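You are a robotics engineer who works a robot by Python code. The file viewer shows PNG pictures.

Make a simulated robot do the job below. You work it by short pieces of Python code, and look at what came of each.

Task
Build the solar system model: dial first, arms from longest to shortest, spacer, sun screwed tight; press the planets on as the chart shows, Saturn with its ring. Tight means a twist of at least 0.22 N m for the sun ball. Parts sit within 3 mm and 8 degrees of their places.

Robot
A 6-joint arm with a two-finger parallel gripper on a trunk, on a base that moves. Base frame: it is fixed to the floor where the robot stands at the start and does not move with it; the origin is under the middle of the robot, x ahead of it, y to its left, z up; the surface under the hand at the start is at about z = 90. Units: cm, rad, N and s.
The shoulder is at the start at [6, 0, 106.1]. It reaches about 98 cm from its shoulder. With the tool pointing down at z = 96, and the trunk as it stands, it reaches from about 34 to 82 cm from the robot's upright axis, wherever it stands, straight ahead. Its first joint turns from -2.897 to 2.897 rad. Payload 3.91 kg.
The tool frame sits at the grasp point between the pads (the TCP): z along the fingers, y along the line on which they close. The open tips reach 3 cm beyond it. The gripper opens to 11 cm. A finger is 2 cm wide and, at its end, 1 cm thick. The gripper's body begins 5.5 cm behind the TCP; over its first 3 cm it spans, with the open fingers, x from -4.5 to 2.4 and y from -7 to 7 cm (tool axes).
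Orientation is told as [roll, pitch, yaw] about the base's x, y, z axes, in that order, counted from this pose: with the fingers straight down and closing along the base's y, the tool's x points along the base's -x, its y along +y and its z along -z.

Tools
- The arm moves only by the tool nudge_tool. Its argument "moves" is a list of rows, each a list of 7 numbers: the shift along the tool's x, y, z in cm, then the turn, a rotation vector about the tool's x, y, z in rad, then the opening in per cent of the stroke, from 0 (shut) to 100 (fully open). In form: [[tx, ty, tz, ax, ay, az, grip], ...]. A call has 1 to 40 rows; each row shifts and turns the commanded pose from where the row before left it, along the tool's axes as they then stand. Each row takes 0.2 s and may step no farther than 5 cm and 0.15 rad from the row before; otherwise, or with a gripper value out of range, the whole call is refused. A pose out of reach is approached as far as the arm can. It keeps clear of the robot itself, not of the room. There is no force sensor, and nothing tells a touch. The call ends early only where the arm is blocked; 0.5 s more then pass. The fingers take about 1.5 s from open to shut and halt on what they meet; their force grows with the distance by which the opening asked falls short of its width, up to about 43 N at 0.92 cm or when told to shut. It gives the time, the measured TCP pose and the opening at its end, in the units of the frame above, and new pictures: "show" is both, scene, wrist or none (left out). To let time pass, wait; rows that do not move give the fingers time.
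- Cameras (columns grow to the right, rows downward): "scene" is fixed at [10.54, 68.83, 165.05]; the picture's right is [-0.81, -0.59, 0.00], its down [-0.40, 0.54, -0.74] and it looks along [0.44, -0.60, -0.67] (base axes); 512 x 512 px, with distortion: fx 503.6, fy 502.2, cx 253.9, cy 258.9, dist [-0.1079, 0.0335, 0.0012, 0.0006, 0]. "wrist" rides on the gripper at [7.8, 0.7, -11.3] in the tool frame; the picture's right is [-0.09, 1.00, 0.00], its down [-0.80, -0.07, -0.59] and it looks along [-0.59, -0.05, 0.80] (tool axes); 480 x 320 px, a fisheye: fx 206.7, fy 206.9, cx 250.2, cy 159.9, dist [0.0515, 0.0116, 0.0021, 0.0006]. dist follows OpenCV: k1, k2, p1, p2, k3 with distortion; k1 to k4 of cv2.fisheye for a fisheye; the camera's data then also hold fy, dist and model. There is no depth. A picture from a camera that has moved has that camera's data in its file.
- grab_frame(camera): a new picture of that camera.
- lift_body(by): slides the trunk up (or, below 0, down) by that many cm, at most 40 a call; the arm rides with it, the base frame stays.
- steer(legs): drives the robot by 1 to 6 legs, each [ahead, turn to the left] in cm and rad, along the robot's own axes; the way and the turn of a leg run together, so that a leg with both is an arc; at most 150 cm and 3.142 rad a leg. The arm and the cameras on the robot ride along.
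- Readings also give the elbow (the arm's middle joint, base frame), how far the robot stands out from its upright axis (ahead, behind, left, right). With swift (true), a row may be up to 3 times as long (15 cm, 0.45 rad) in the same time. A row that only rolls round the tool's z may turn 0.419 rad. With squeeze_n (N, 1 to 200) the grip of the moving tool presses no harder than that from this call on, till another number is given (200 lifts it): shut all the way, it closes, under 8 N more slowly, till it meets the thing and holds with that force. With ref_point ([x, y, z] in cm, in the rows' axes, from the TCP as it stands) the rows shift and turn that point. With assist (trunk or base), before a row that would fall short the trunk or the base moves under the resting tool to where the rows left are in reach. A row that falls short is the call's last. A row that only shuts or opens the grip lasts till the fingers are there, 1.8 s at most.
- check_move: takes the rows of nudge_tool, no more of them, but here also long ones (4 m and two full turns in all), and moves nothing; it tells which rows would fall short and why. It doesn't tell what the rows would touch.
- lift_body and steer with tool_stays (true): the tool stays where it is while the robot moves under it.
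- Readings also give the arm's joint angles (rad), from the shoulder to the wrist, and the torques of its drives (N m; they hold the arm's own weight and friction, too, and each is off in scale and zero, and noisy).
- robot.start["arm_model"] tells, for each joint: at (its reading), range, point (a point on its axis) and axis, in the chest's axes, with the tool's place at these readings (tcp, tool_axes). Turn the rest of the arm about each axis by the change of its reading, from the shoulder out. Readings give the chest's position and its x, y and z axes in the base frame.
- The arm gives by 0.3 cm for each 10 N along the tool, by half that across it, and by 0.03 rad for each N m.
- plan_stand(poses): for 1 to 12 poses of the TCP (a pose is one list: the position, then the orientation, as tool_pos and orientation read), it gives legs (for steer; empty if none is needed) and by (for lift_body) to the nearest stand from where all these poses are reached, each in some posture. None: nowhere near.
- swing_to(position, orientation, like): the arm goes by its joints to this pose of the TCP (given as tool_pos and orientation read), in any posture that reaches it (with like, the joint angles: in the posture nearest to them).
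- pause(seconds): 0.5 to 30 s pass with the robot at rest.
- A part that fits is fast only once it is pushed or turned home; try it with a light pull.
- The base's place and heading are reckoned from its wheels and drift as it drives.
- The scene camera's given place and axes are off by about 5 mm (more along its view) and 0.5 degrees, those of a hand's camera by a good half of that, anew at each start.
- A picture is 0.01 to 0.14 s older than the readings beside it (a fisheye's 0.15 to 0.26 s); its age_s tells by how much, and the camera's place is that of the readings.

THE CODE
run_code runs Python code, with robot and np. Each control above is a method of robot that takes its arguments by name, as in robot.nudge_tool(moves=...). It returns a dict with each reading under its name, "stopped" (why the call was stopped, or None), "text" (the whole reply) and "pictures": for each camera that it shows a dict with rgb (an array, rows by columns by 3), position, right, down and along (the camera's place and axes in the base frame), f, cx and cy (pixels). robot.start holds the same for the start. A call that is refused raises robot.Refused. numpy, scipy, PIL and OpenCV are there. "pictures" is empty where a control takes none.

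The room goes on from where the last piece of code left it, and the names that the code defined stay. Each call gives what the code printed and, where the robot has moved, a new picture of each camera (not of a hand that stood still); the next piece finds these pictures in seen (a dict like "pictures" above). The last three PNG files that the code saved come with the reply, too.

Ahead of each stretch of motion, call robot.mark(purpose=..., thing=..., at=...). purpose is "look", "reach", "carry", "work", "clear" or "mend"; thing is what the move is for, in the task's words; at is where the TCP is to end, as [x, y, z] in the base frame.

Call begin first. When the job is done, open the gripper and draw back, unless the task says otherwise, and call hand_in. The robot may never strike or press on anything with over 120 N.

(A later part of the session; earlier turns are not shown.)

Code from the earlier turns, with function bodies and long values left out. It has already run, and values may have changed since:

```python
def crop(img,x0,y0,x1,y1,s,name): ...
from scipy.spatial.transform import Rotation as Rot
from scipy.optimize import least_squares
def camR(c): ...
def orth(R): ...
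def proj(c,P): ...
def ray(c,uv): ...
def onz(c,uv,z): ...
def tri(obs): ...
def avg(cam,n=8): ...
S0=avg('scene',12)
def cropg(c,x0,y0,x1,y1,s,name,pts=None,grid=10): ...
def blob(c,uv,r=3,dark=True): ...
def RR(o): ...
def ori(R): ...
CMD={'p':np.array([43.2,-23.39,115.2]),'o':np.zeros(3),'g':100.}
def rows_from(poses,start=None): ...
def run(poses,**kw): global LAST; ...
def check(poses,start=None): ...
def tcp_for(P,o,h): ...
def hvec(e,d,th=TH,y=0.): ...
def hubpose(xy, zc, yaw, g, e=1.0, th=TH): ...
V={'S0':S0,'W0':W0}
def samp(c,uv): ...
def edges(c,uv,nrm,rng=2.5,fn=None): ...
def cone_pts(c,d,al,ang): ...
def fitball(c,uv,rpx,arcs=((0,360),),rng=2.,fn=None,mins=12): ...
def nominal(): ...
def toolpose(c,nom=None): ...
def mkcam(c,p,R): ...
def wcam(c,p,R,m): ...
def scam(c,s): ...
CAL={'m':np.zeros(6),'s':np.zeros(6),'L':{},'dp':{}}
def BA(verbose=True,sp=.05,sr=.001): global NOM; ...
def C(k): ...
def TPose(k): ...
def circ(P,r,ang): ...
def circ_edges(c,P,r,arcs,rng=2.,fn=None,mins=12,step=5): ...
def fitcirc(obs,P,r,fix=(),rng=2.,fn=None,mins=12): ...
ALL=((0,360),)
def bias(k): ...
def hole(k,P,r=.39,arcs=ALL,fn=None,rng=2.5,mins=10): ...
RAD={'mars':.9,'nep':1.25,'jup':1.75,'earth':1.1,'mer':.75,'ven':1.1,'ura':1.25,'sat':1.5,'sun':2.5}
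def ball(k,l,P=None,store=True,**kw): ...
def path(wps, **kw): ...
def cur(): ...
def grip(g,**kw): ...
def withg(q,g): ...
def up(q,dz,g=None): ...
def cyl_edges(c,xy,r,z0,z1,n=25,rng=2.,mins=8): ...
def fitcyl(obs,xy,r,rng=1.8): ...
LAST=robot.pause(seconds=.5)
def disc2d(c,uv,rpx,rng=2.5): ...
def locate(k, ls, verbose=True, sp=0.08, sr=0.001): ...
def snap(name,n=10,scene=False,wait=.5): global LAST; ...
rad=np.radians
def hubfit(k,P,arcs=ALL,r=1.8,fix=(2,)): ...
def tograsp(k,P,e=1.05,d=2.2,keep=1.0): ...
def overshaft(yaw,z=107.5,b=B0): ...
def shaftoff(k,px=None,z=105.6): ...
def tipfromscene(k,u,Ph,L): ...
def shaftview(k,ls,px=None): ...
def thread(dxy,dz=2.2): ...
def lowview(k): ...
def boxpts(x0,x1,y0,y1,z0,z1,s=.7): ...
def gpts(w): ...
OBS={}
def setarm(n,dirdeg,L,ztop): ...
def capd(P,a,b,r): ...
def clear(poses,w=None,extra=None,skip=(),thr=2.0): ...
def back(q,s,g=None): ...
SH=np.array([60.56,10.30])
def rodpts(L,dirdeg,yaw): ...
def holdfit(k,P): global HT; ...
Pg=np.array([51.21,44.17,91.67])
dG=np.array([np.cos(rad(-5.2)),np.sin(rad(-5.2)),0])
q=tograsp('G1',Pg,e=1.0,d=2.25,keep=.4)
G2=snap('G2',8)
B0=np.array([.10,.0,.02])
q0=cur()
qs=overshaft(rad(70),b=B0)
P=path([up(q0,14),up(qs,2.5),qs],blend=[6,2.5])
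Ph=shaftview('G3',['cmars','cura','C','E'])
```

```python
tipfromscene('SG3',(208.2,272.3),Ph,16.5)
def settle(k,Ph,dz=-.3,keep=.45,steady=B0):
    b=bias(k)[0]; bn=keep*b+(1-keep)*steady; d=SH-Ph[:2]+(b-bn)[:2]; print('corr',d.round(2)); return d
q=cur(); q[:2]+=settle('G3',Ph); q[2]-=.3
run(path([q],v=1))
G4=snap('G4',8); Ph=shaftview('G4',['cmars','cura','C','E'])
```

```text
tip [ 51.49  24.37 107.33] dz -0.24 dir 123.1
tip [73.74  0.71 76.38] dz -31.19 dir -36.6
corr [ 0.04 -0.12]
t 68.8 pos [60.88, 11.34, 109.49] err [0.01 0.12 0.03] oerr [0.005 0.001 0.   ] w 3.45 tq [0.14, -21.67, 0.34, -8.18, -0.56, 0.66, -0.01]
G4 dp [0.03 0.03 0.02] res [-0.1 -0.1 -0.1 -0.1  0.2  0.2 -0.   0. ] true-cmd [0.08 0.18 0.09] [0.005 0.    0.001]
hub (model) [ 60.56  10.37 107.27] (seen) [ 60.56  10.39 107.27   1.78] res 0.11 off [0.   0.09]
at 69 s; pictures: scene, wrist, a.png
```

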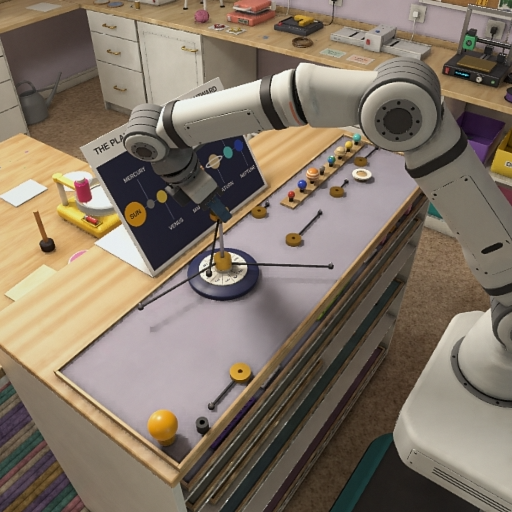

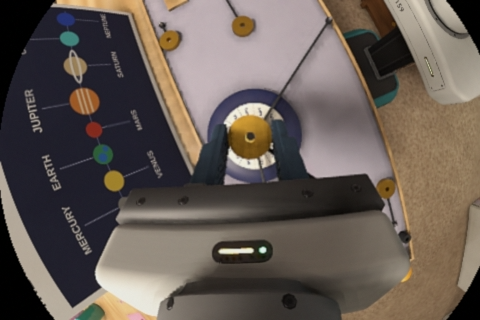

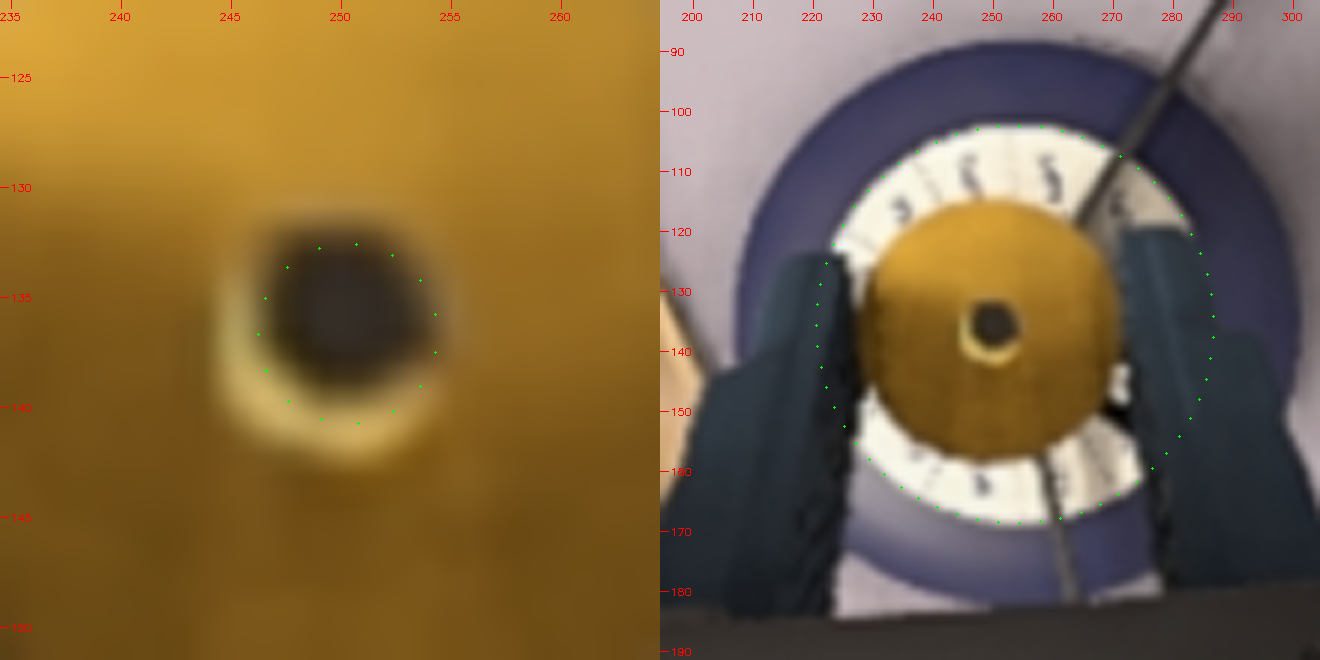

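```python
def stacktop(k,z0):
    c=C(k); x,E,res=fitcirc([(c,((-115,-65),(-35,20)))],[*SH,z0],1.8,fix=(0,1,3),rng=1.5); print('stack top',x[2].round(2),res,len(E[0])); return x[2]
stacktop('SF1',94.7); stacktop('SG3',95.7)
thread([0,-.05],2.1)
G5=snap('G5',6); Ph=shaftview('G5',['cmars','cura','C','E'])
```

```text
stack top 94.69 0.21 21
stack top 95.84 0.27 21
t 71.0 pos [60.79, 11.34, 107.36] err [-0.08  0.17  0.  ] oerr [0.005 0.001 0.002] w 3.45 tq [0.09, -22.53, 0.12, -8.08, -0.54, 0.6, -0.03]
G5 dp [ 0.04  0.   -0.06] res [-0.   0.   0.  -0.1  0.1  0.1 -0.1 -0. ] true-cmd [0.07 0.09 0.07] [0.005 0.001 0.002]
hub (model) [ 60.55  10.23 105.15] (seen) [ 60.56  10.24 105.15   1.78] res 0.11 off [-0.   -0.06]
at 72 s; pictures: scene, wrist, a.png
```

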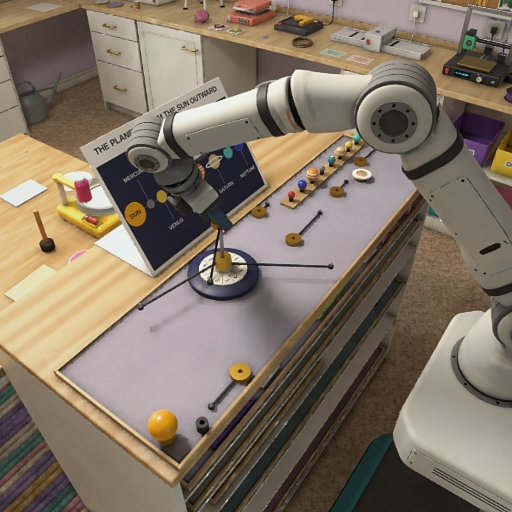

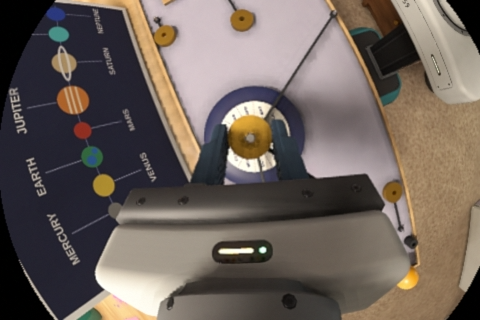

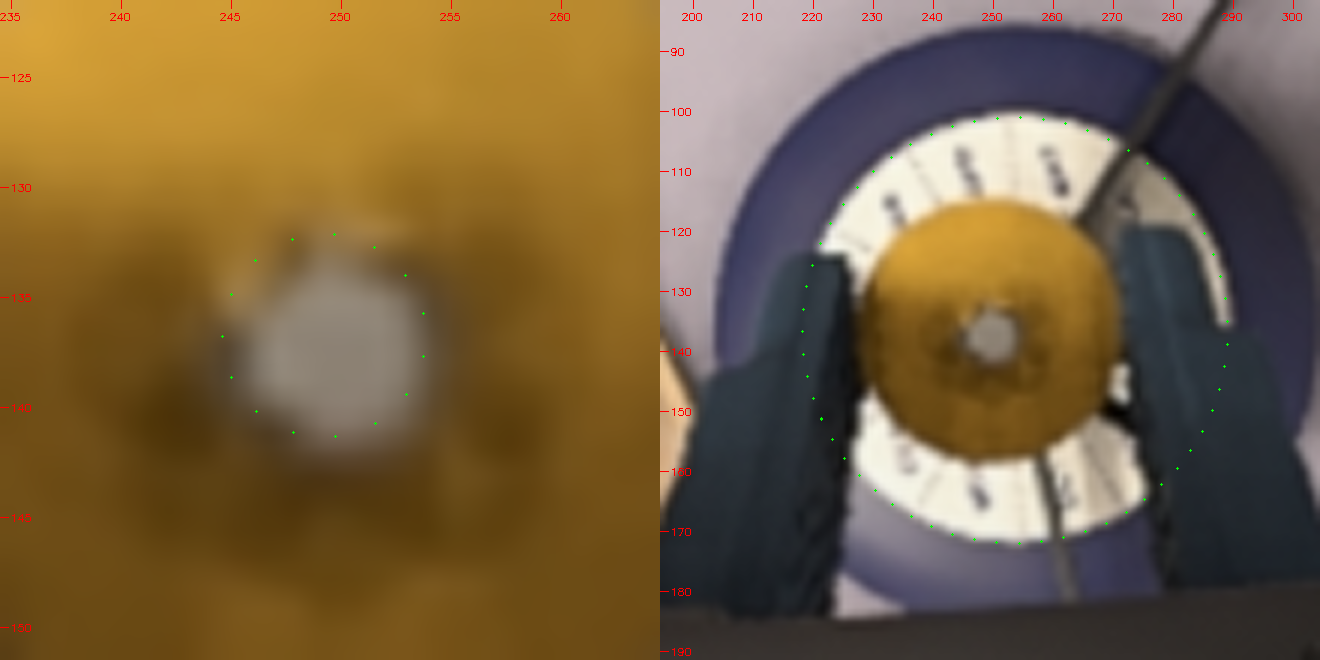

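```python
q=cur(); q[:2]+=[-.01,.05]; q[2]-=8.33
run(path([q],v=2.2,acc=2.5))
G6=snap('G6',8,True); print(LAST['joint torques']); Ph,x=lowview('G6')
cropg(V['SG6'],170,220,290,320,9,'c.png')
setarm('G',123,16.5,96.85)
q2=withg(cur(),50); hovE=hubpose(CAL['L']['E'][:2],92.8,rad(80),50)
PE=path([up(q2,14.5),up(hovE,13),hovE],blend=[3.5,5],start=dict(p=q2[:3],o=q2[3:6],g=50)); clear(np.vstack([PE,up(hovE,-2.)]),w=5.5); check(PE)
```

```text
t 73.1 pos [60.86, 11.29, 99.18] err [-0.    0.07  0.15] oerr [0.003 0.001 0.   ] w 3.45 tq [-0.05, -20.18, 0.31, -6.2, -0.23, 0.27, 0.01]
[-0.23, -20.55, 0.22, -6.19, -0.07, 0.28, -0.03]
hub [60.45 10.2  96.91] dial disc [60.45 10.27 92.8   5.  ] 0.07 base [60.49 10.28 91.73  7.48] 0.09 hub above disc 4.11 off [-0.   -0.07]
rows 14 {('finger', 'rodG'): (1.02, 0), ('finger', 'table'): (0.35, 13), ('body', 'shaft'): (1.28, 0)}
every row is in reach
at 74 s; pictures: scene, wrist, c.png
```

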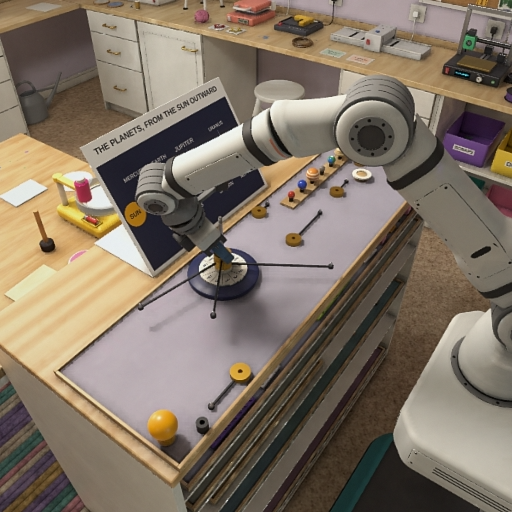

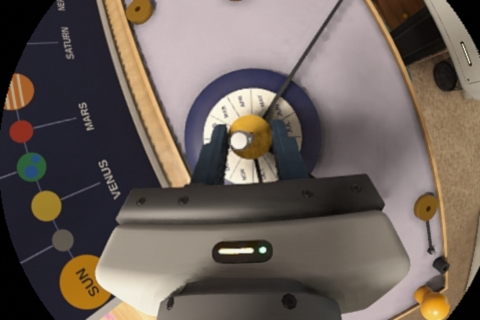

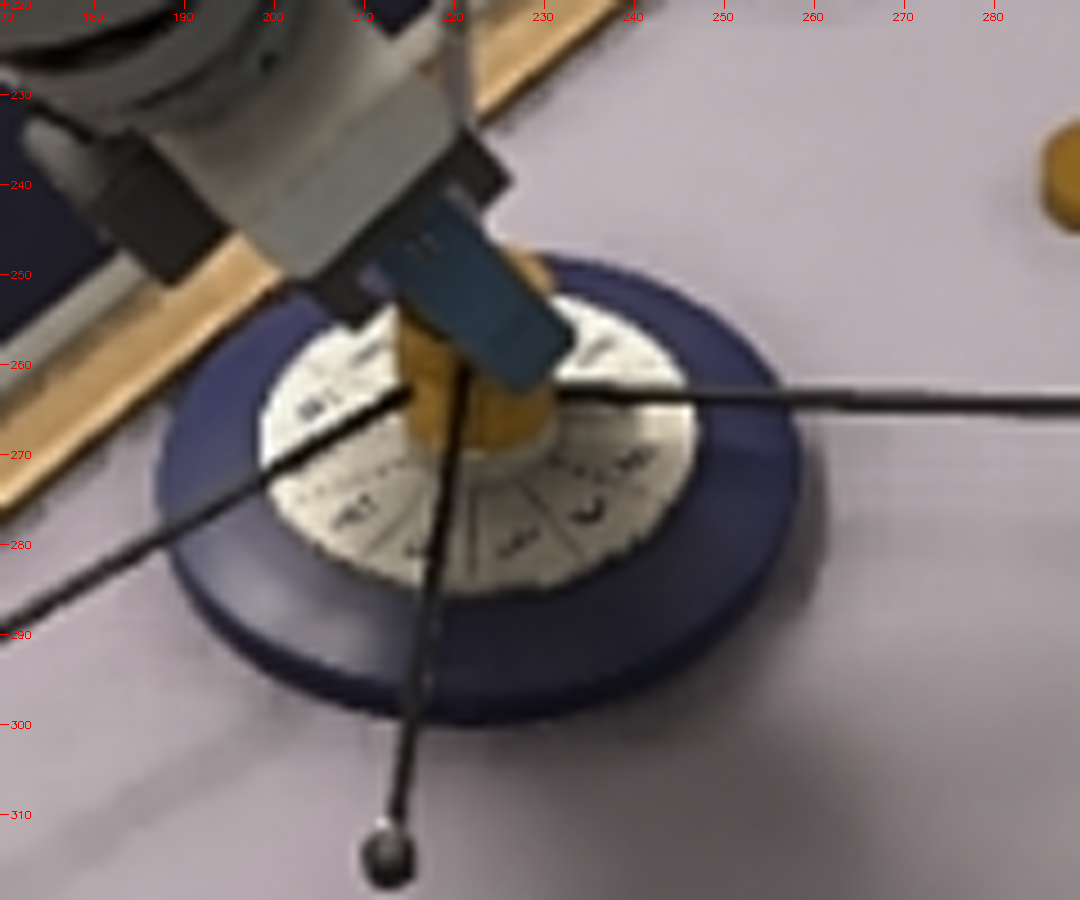

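```python
robot.mark(purpose='reach',thing='fourth arm',at=[round(float(x),1) for x in up(hovE,-2.)[:3]])
run(np.vstack([[q2],PE]))
E1=snap('E1',8,True); locate('E1',['E','C','mars','nep']); x,res,n=hubfit('E1',CAL['L']['E']); Pe=x[:3]; print(x.round(2),res)
q=tograsp('E1',Pe,d=2.25,keep=.55); clear(path([q]),w=5.5)
cropg(E1,0,0,480,200,3,'a.png',grid=20)
```

```text
t 77.2 pos [54.83, -6.36, 95.78] err [ 0.08  0.14 -0.12] oerr [ 0.002  0.    -0.   ] w 5.45 tq [0.45, -18.2, 0.4, -6.03, -0.53, 0.43, 0.04]
E1 mars [134.53  39.32] d [0.02 0.51] r 0.876 60 0.11
E1 nep [128.82  -1.66] d [0.39 0.11] r 1.197 45 0.18
E1 dp [ 0.05 -0.11 -0.06] res [-0.  -0.  -0.   0.   0.2 -0.1 -0.2  0.1] true-cmd [ 0.16  0.09 -0.13] [ 0.001 -0.002  0.001]
[54.58 -7.5  91.67  1.79] 0.11
shift [-0.08 -0.01 -1.9 ]
rows 2 {('finger', 'table'): (0.45, 1)}
at 78 s; pictures: scene, wrist, a.png
```

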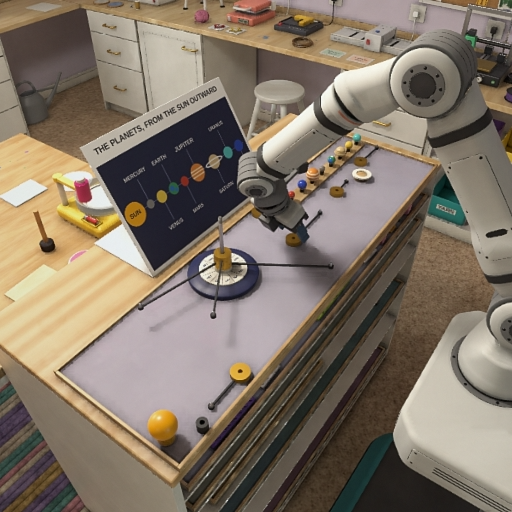

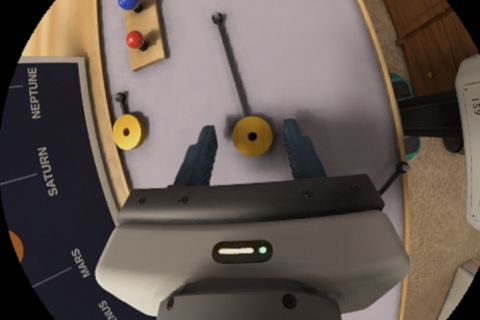

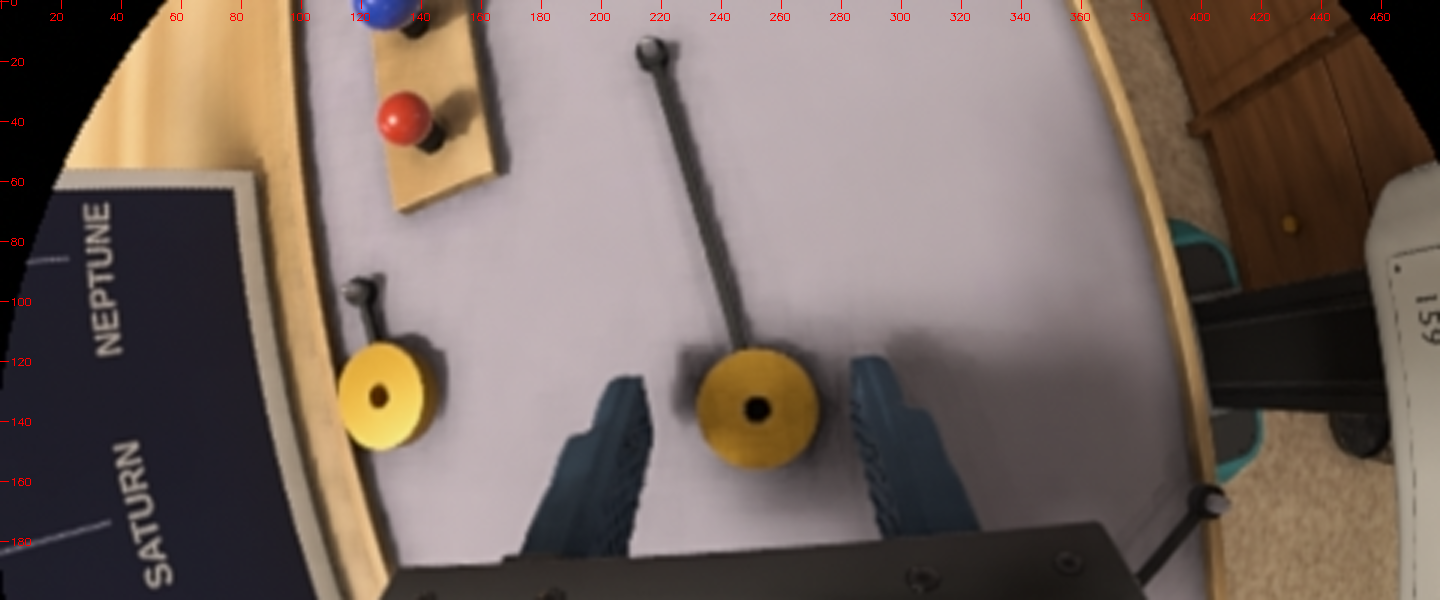

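```python
cS=C('SE1'); cropg(V['SE1'],345,135,395,175,20,'a.png'); cropg(E1,195,0,240,40,20,'b.png'); cropg(E1,380,145,425,190,20,'c.png')
u=blob(V['SE1'],(373,150),3); Hh=onz(cS,S0['lm']['H'],91.67)[0]; Ht=onz(cS,u,91.0)[0]; print(u,Hh.round(2),Ht.round(2),np.linalg.norm((Ht-Hh)[:2]))
Et=onz(C('E1'),(217.3,18),91.0)[0]; print(Et.round(2),np.linalg.norm((Et-Pe)[:2]))
```

```text
[375.55800274 148.45437987] [ 57.71 -46.84  91.67] [ 57.39 -56.22  91.  ] 9.383125193847684
[ 54.97 -19.94  91.  ] 12.447412568182546
at 78 s; pictures: a.png, b.png, c.png
```

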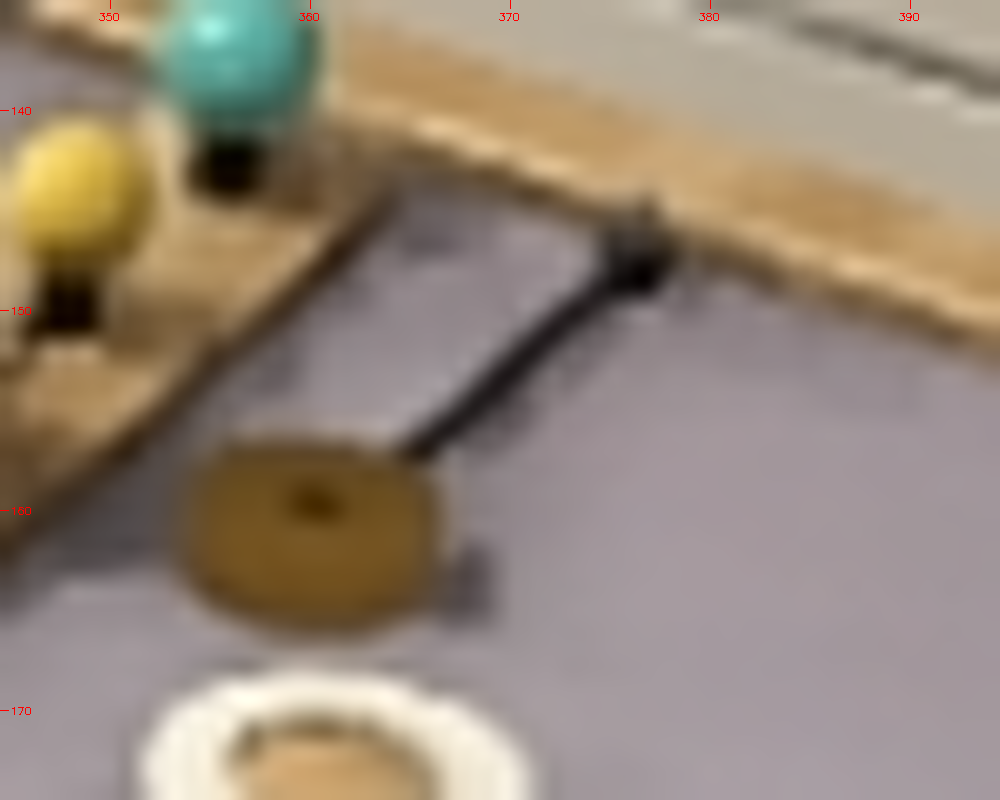

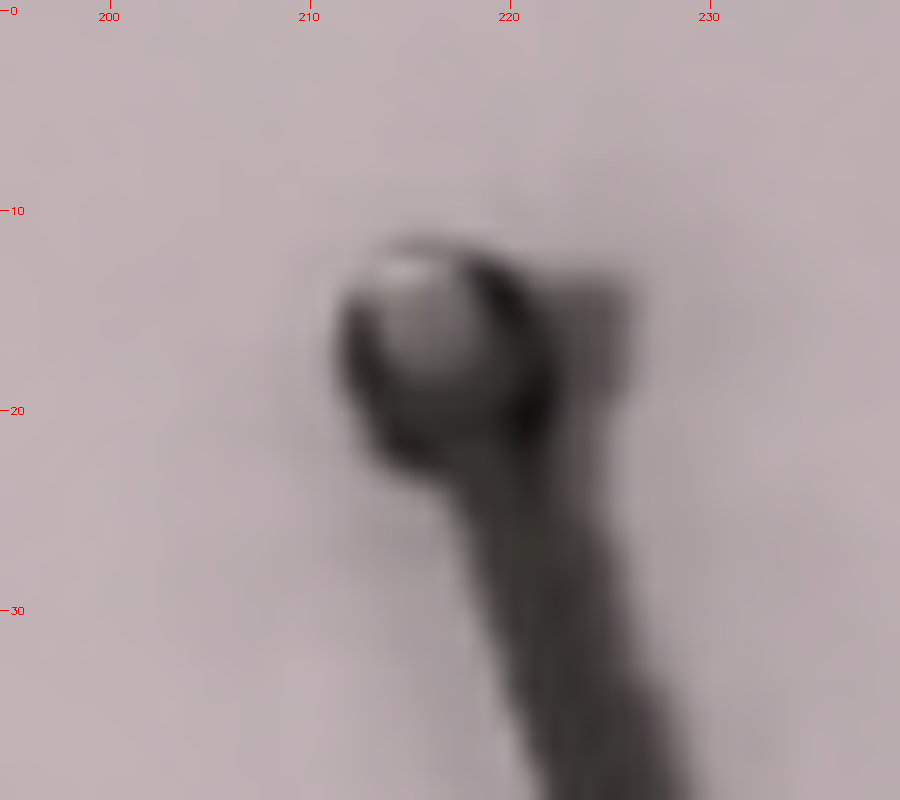

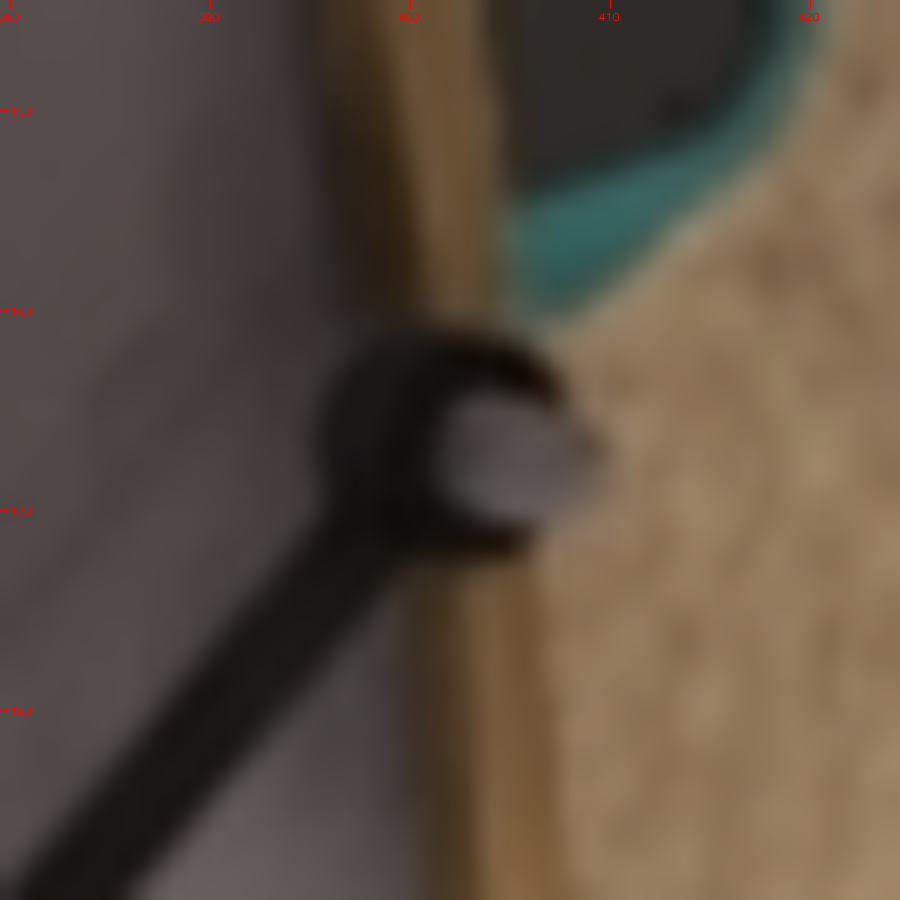

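```python
E1['lm'].pop('nep')
run(np.vstack([path([q],v=1.2),[q],[withg(q,0)]]),squeeze_n=35)
E2=snap('E2',8); locate('E2',['C','mars']); holdfit('E2',Pe)
B0=np.array([.09,.07,.04])
q0=cur(); qs=overshaft(rad(70),z=107.35,b=B0); P=path([up(q0,18),up(qs,2.5),qs],blend=[5,2.5]); clear(P,w=3.3,extra=rodpts(12.5,-88.6,rad(80)))
```

```text
t 79.9 pos [54.71, -6.42, 93.93] err [ 0.04  0.09 -0.07] oerr [ 0.001  0.    -0.001] w 3.43 tq [-0.55, -18.7, 0.4, -5.74, -0.34, 0.3, 0.03]
E2 mars [122.09  33.54] d [0.17 0.06] r 0.869 60 0.11
E2 dp [ 0.02 -0.01  0.01] res [-0. -0.  0.  0.] true-cmd [ 0.03  0.04 -0.01] [ 0.002 -0.001 -0.001]
hub [54.51 -7.47 91.67  1.8 ] 0.08 hole [54.51 -7.47 91.67  0.38] 0.05 HT [-0.28  0.01  2.51] e,d 1.01 2.31
rows 11 {('finger', 'shaft'): (1.52, 10), ('finger', 'table'): (0.7, 0), ('held', 'shaft'): (1.44, 10), ('held', 'table'): (0.45, 0)}
at 80 s; pictures: scene, wrist
```

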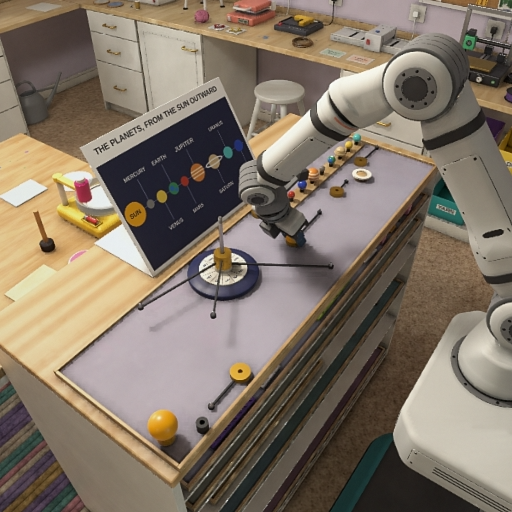

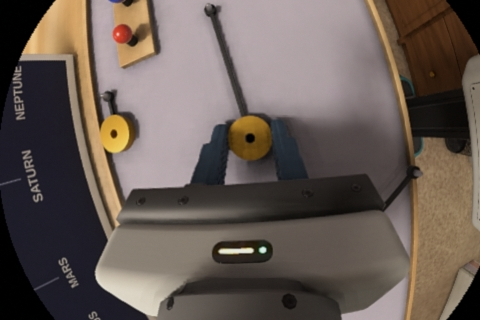

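```python
def easein(q0,qs,lift,bl=5):
    P=path([up(q0,lift),up(qs,2.6),up(qs,1.0)],blend=[bl,2.5],acc=1.6)
    return np.vstack([P,[up(qs,.55)],[up(qs,.2)],[qs]])
P=easein(q0,qs,18); clear(P,w=3.3,extra=rodpts(12.5,-88.6,rad(80)))
robot.mark(purpose='carry',thing='fourth arm',at=[60.9,11.3,100.3])
run(P)
E3=snap('E3',10,True); Ph=shaftview('E3',['cmars','cura','C','cven'])
```

```text
rows 14 {('finger', 'shaft'): (1.52, 13), ('finger', 'table'): (0.73, 0), ('held', 'shaft'): (1.44, 13), ('held', 'table'): (0.48, 0)}
t 83.4 pos [60.72, 11.14, 109.61] err [-0.11 -0.04 -0.01] oerr [-0.001 -0.002  0.001] w 3.43 tq [0.06, -22.22, 0.28, -7.94, -0.46, 0.54, 0.05]
E3 dp [ 0.02  0.04 -0.  ] res [-0.  0.  0. -0. -0. -0.  0.  0.] true-cmd [-0.06  0.04  0.01] [-0.001 -0.001 -0.001]
hub (model) [ 60.42  10.27 107.32] (seen) [ 60.43  10.26 107.32   1.78] res 0.11 off [-0.13 -0.04]
at 84 s; pictures: scene, wrist, a.png
```

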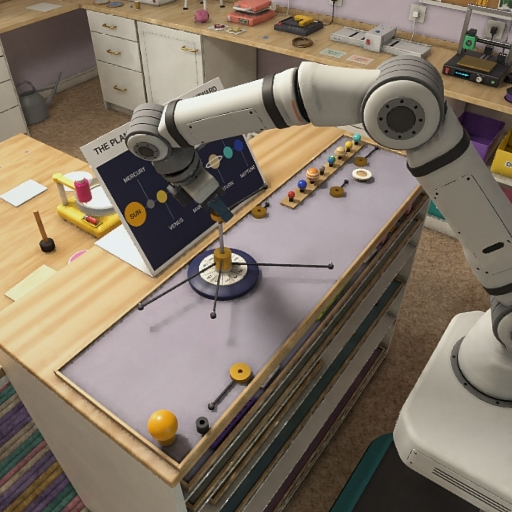

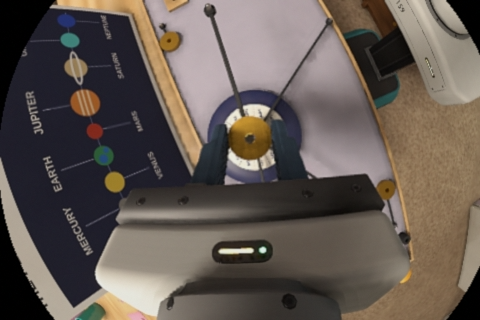

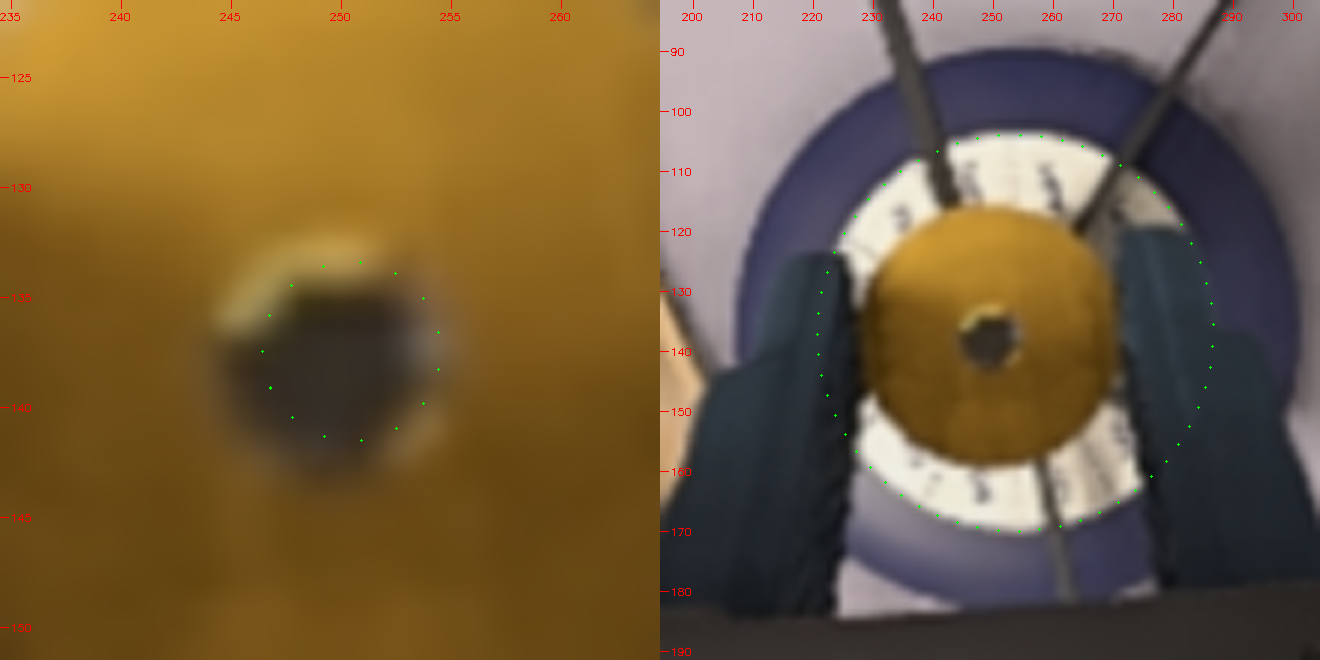

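```python
thread([.11,.05],2.2)
E4=snap('E4',6); Ph=shaftview('E4',['cmars','cura','C','cven'])
```

```text
t 85.5 pos [60.8, 11.29, 107.3] err [-0.14  0.06 -0.12] oerr [-0.001  0.    -0.001] w 3.43 tq [-1.46, -21.04, 0.37, -8.72, -0.06, -0.1, 0.02]
E4 dp [-0.01  0.02  0.  ] res [-0.   0.  -0.  -0.   0.1  0.1  0.  -0. ] true-cmd [-0.05  0.1  -0.1 ] [-0.     0.002 -0.001]
hub (model) [ 60.53  10.37 105.01] (seen) [ 60.54  10.37 105.01   1.77] res 0.10 off [-0.02  0.07]
at 86 s; pictures: scene, wrist, a.png
```

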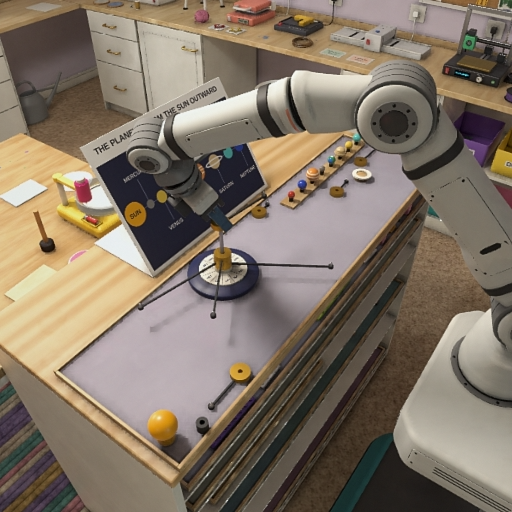

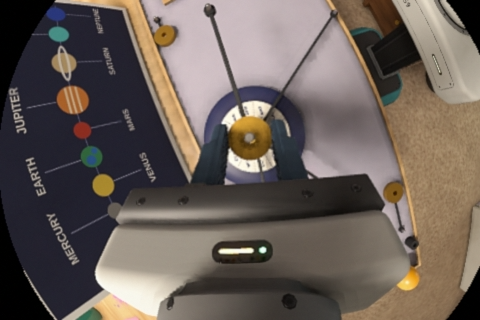

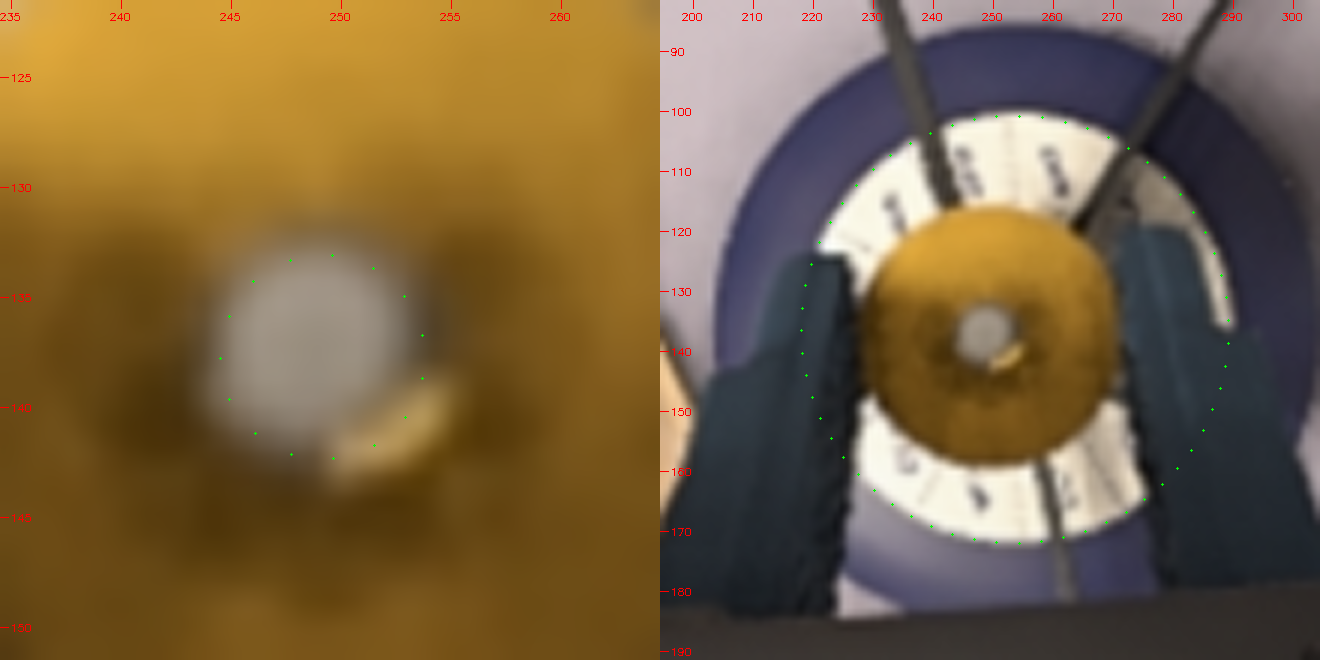

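```python
q=cur(); q[:2]+=[.02,-.07]; q[2]-=7.08
run(path([q],v=2.2,acc=2.5))
E5=snap('E5',8,True); print(LAST['joint torques']); Ph,x=lowview('E5')
cropg(V['SE5'],170,200,290,300,9,'c.png')
setarm('E',-98.6,12.5,97.95)
xr,E_,res=fitcirc([(C('A1'),ALL),(C('A2'),ALL),(C('S0'),((-130,20),))],onz(C('A1'),(189.5,50.5),92.2)[0],2.6,rng=3); print('ring',xr.round(2),res)
xi,E_,res=fitcirc([(C('A1'),ALL),(C('A2'),ALL)],xr[:3],1.5,fix=(2,),rng=2); print('ring inner',xi.round(2),res)
for i,a in enumerate(np.linspace(0,6.28,12,endpoint=False)): OBS['ring%d'%i]=(xr[:3]+[2.2*np.cos(a),2.2*np.sin(a),-.5],xr[:3]+[2.2*np.cos(a+.52),2.2*np.sin(a+.52),-.5],.6)
OBS['rack']=(np.array([62,-17,90.7]),np.array([62,-57,90.7]),.7)
for l,y in zip(('mars','nep','jup','mer','earth','sat','ven','ura'),-19.5-5*np.arange(8)): OBS[l]=(np.array([63,y,92.3+RAD[l]]),)*2+(RAD[l]+(.3 if l=='sat' else 0),)
for yaw in(100,110,120,130):
    qh=hubpose(Hh[:2],90.8,rad(yaw),43); sv=dict(CMD); CMD.update(p=qh[:3]+[0,0,8],o=qh[3:6]); print(yaw); clear([qh],w=4.8,thr=1.6); CMD.update(sv)
```

```text
t 87.5 pos [60.93, 11.21, 100.33] err [-0.03  0.05 -0.01] oerr [-0.001 -0.001  0.   ] w 3.43 tq [0.46, -22.03, 0.34, -7.7, -0.53, 0.49, -0.01]
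[0.26, -22.53, 0.27, -7.54, -0.55, 0.46, 0.01]
hub [60.63 10.27 97.99] dial disc [60.56 10.28 92.7   5.  ] 0.1 base [60.6  10.29 91.63  7.48] 0.09 hub above disc 5.29 off [ 0.07 -0.  ]
ring [ 53.99 -40.    92.18   2.51] 0.1
ring inner [ 54.   -39.99  92.18   1.45] 0.08
100
rows 1 {('finger', 'sat'): (-0.47, 0), ('finger', 'ven'): (1.49, 0), ('finger', 'rack'): (0.29, 0), ('finger', 'table'): (0.35, 0)}
110
rows 1 {('finger', 'sat'): (-0.33, 0), ('finger', 'rack'): (0.4, 0), ('finger', 'table'): (0.35, 0)}
120
rows 1 {('finger', 'sat'): (-0.19, 0), ('finger', 'rack'): (0.52, 0), ('finger', 'table'): (0.35, 0)}
130
rows 1 {('finger', 'sat'): (0.26, 0), ('finger', 'rack'): (0.66, 0), ('finger', 'table'): (0.35, 0)}
at 88 s; pictures: scene, wrist, c.png
```

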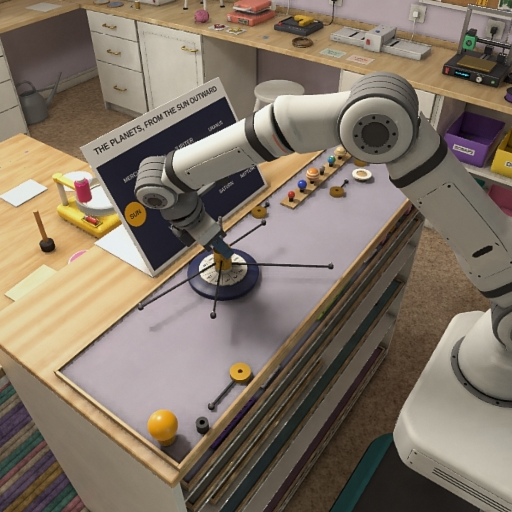

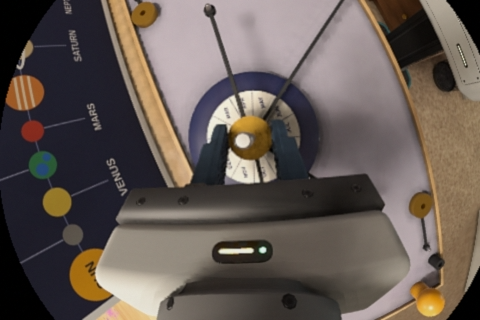

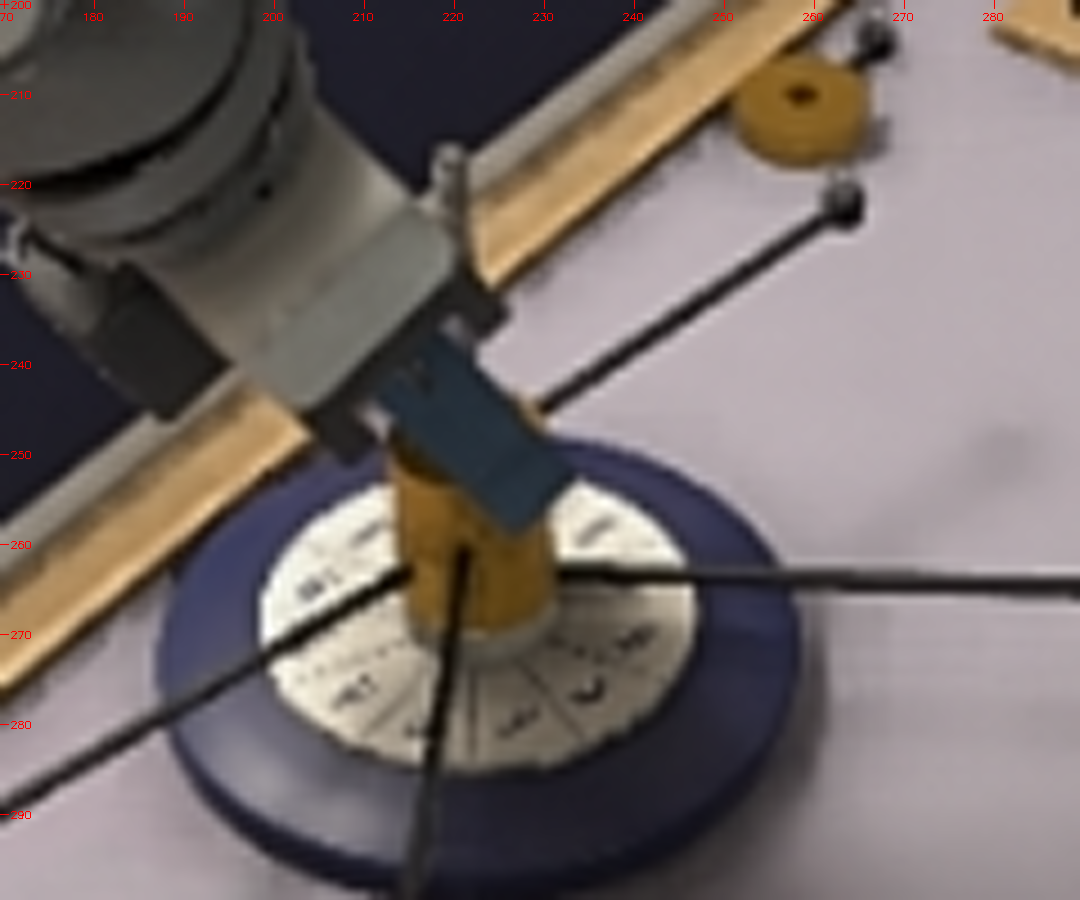

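```python
OBS['sat']=(np.array([63,-44.5,93.75]),)*2+(1.75,)
q1=up(cur(),-.08); q2=withg(q1,43)
for yaw in(125,135,140):
    qh=hubpose(Hh[:2],90.8,rad(yaw),43); hovH=back(qh,2.4)
    PH=path([up(q2,13),back(qh,11),hovH],blend=[3.5,5],start=dict(p=q2[:3],o=q2[3:6],g=43)); print(yaw); clear(np.vstack([PH,qh]),w=4.8); check(np.vstack([PH,qh]))
```

```text
125
rows 21 {('finger', 'shaft'): (1.93, 2), ('finger', 'sat'): (0.05, 20), ('finger', 'rodG'): (1.49, 0), ('finger', 'rack'): (0.59, 20), ('finger', 'table'): (0.35, 20), ('body', 'shaft'): (1.55, 0)}
every row is in reach
135
rows 21 {('finger', 'shaft'): (1.93, 2), ('finger', 'sat'): (0.62, 20), ('finger', 'rodG'): (1.49, 0), ('finger', 'rack'): (0.73, 20), ('finger', 'table'): (0.35, 20), ('body', 'shaft'): (1.55, 0)}
every row is in reach
140
rows 21 {('finger', 'shaft'): (1.93, 2), ('finger', 'sat'): (0.93, 20), ('finger', 'rodG'): (1.5, 0), ('finger', 'rack'): (0.83, 20), ('finger', 'table'): (0.35, 20), ('body', 'shaft'): (1.55, 0)}
would fall short: row 17, 18 (row 17: joint 6 at its end (1 is at the shoulder); short by 1.1 cm and 0.035 rad; another posture of the arm reaches the last pose; with assist the robot looks for a place from which the rows are in reach)
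at 88 s; pictures: scene, wrist
```

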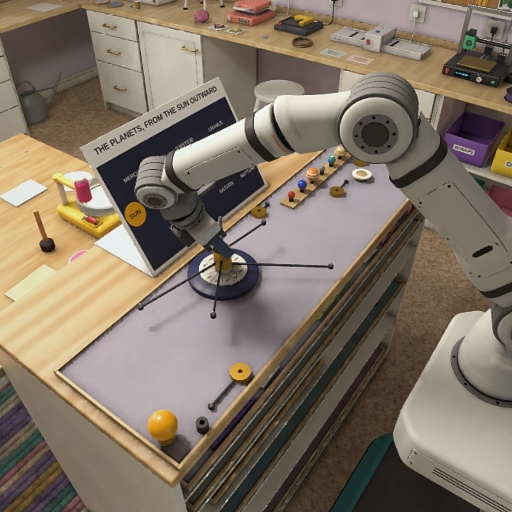

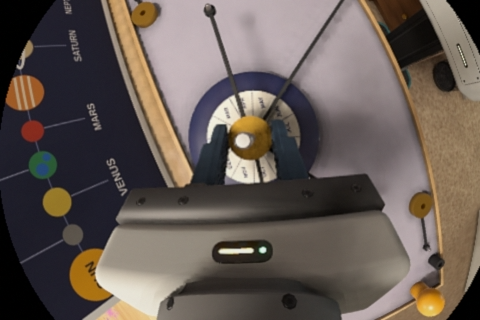

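```python
AM=robot.start['arm_model']; AT=np.array(AM['at']); AP=np.array(AM['point']); AX=np.array(AM['axis']); TA=np.array(AM['tool_axes']).T; CHEST=np.array([0.02,0,106.08])
def fk(q):
    R=np.eye(3); t=np.zeros(3)
    for i in (0,1,3,4,5,6):
        Ri=Rot.from_rotvec(AX[i]/np.linalg.norm(AX[i])*(q[i]-AT[i])).as_matrix(); ti=AP[i]-Ri@AP[i]; t=t+R@ti; R=R@Ri
    return CHEST+t+R@np.array(AM['tcp']),R@TA
def ik(p,R,q0):
    idx=[0,1,3,4,5,6]; q=np.array(q0,float)
    def f(x):
        q[idx]=x; a,B=fk(q); return np.r_[a-p,30*Rot.from_matrix(R.T@B).as_rotvec()]
    o=least_squares(f,q[idx]); q[idx]=o.x; return q.copy(),np.linalg.norm(o.fun)
def joints(poses,q0=None,show=False):
    q=np.array(LAST['joint angles'] if q0 is None else q0); Q=[q]; er=0
    for s in poses: q,e=ik(s[:3],RR(s[3:6]),q); Q.append(q); er=max(er,e)
    Q=np.array(Q); print('end',Q[-1].round(2),'max step',abs(np.diff(Q,axis=0)).max(0).round(2),'min',Q.min(0).round(2),'max',Q.max(0).round(2),'err',round(er,2))
    return Q
print(fk(LAST['joint angles'])[0],LAST['tool_pos'])
for yaw in(130,133,135):
    qh=hubpose(Hh[:2],90.8,rad(yaw),42); hovH=back(qh,2.4)
    PH=path([up(q2,13),back(qh,9),hovH],blend=[3.5,4],start=dict(p=q2[:3],o=q2[3:6],g=42)); print(yaw); clear(np.vstack([PH,qh]),w=4.6); joints(np.vstack([PH,qh]))
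```

```text
[ 60.92460245  11.16955808 100.35001533] [60.93, 11.21, 100.33]
130
rows 21 {('finger', 'shaft'): (1.83, 2), ('finger', 'sat'): (0.38, 20), ('finger', 'rodG'): (1.45, 0), ('finger', 'rack'): (0.71, 20), ('finger', 'table'): (0.35, 20), ('body', 'shaft'): (1.55, 0)}
end [ 0.71  0.71  0.    1.61 -0.26  0.32 -2.75] max step [0.09 0.08 0.   0.1  0.14 0.1  0.26] min [-0.34  0.34  0.    1.29 -0.66  0.32 -2.77] max [ 0.71  0.71  0.    1.86 -0.24  1.6  -0.73] err 0.0
133
rows 21 {('finger', 'shaft'): (1.83, 2), ('finger', 'sat'): (0.55, 20), ('finger', 'rodG'): (1.45, 0), ('finger', 'rack'): (0.75, 20), ('finger', 'table'): (0.35, 20), ('body', 'shaft'): (1.55, 0)}
end [ 0.72  0.71  0.    1.61 -0.17  0.31 -2.89] max step [0.09 0.08 0.   0.1  0.17 0.11 0.29] min [-0.34  0.34  0.    1.29 -0.66  0.31 -2.9 ] max [ 0.72  0.71  0.    1.87 -0.15  1.6  -0.73] err 0.0
135
rows 21 {('finger', 'shaft'): (1.83, 2), ('finger', 'sat'): (0.67, 20), ('finger', 'rodG'): (1.45, 0), ('finger', 'rack'): (0.78, 20), ('finger', 'table'): (0.35, 20), ('body', 'shaft'): (1.55, 0)}
end [ 0.73  0.71  0.    1.61 -0.1   0.3  -3.  ] max step [0.09 0.08 0.   0.11 0.18 0.11 0.31] min [-0.34  0.33  0.    1.3  -0.66  0.3  -3.  ] max [ 0.73  0.71  0.    1.88 -0.09  1.6  -0.73] err 0.0
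at 88 s; pictures: none, as the robot has not moved
```

```python
qh=hubpose(Hh[:2],90.8,rad(133),42); hovH=back(qh,2.6); q2=withg(q1,42)
PH=path([up(q2,13),back(qh,9),hovH],blend=[3.5,4],v=3.8,acc=2.5,start=dict(p=q2[:3],o=q2[3:6],g=42))
run([q1,q2])
robot.mark(purpose='reach',thing='fifth arm',at=[round(float(x),1) for x in qh[:3]])
run(PH)
H1=snap('H1',10,True); print(bias('H1'),fk(LAST['joint angles'])[0]-CMD['p'])
c=C('H1'); pr=proj(c,np.vstack([list(CAL['L'].values()),Hh]))
cropg(H1,0,0,480,200,3,'a.png',pr,grid=20); cropg(H1,110,20,300,200,6,'b.png',pr)
```

```text
t 88.9 pos [60.93, 11.15, 100.01] err [-0.03 -0.01 -0.25] oerr [-0.001 -0.001  0.   ] w 4.64 tq [-0.1, -22.65, 0.35, -7.13, -0.42, 0.5, 0.01]
t 93.8 pos [56.05, -45.08, 95.96] err [-0.09  0.08 -0.19] oerr [ 0.001 -0.004 -0.001] w 4.64 tq [-0.13, -22.15, 0.16, -7.34, -0.13, -0.61, 0.06]
(array([-0.14669504,  0.05299679, -0.09574018]), array([ 0.00150609, -0.00347336, -0.00197854])) [-0.02789691  0.07231578 -0.08907732]
at 94 s; pictures: scene, wrist, a.png, b.png
```

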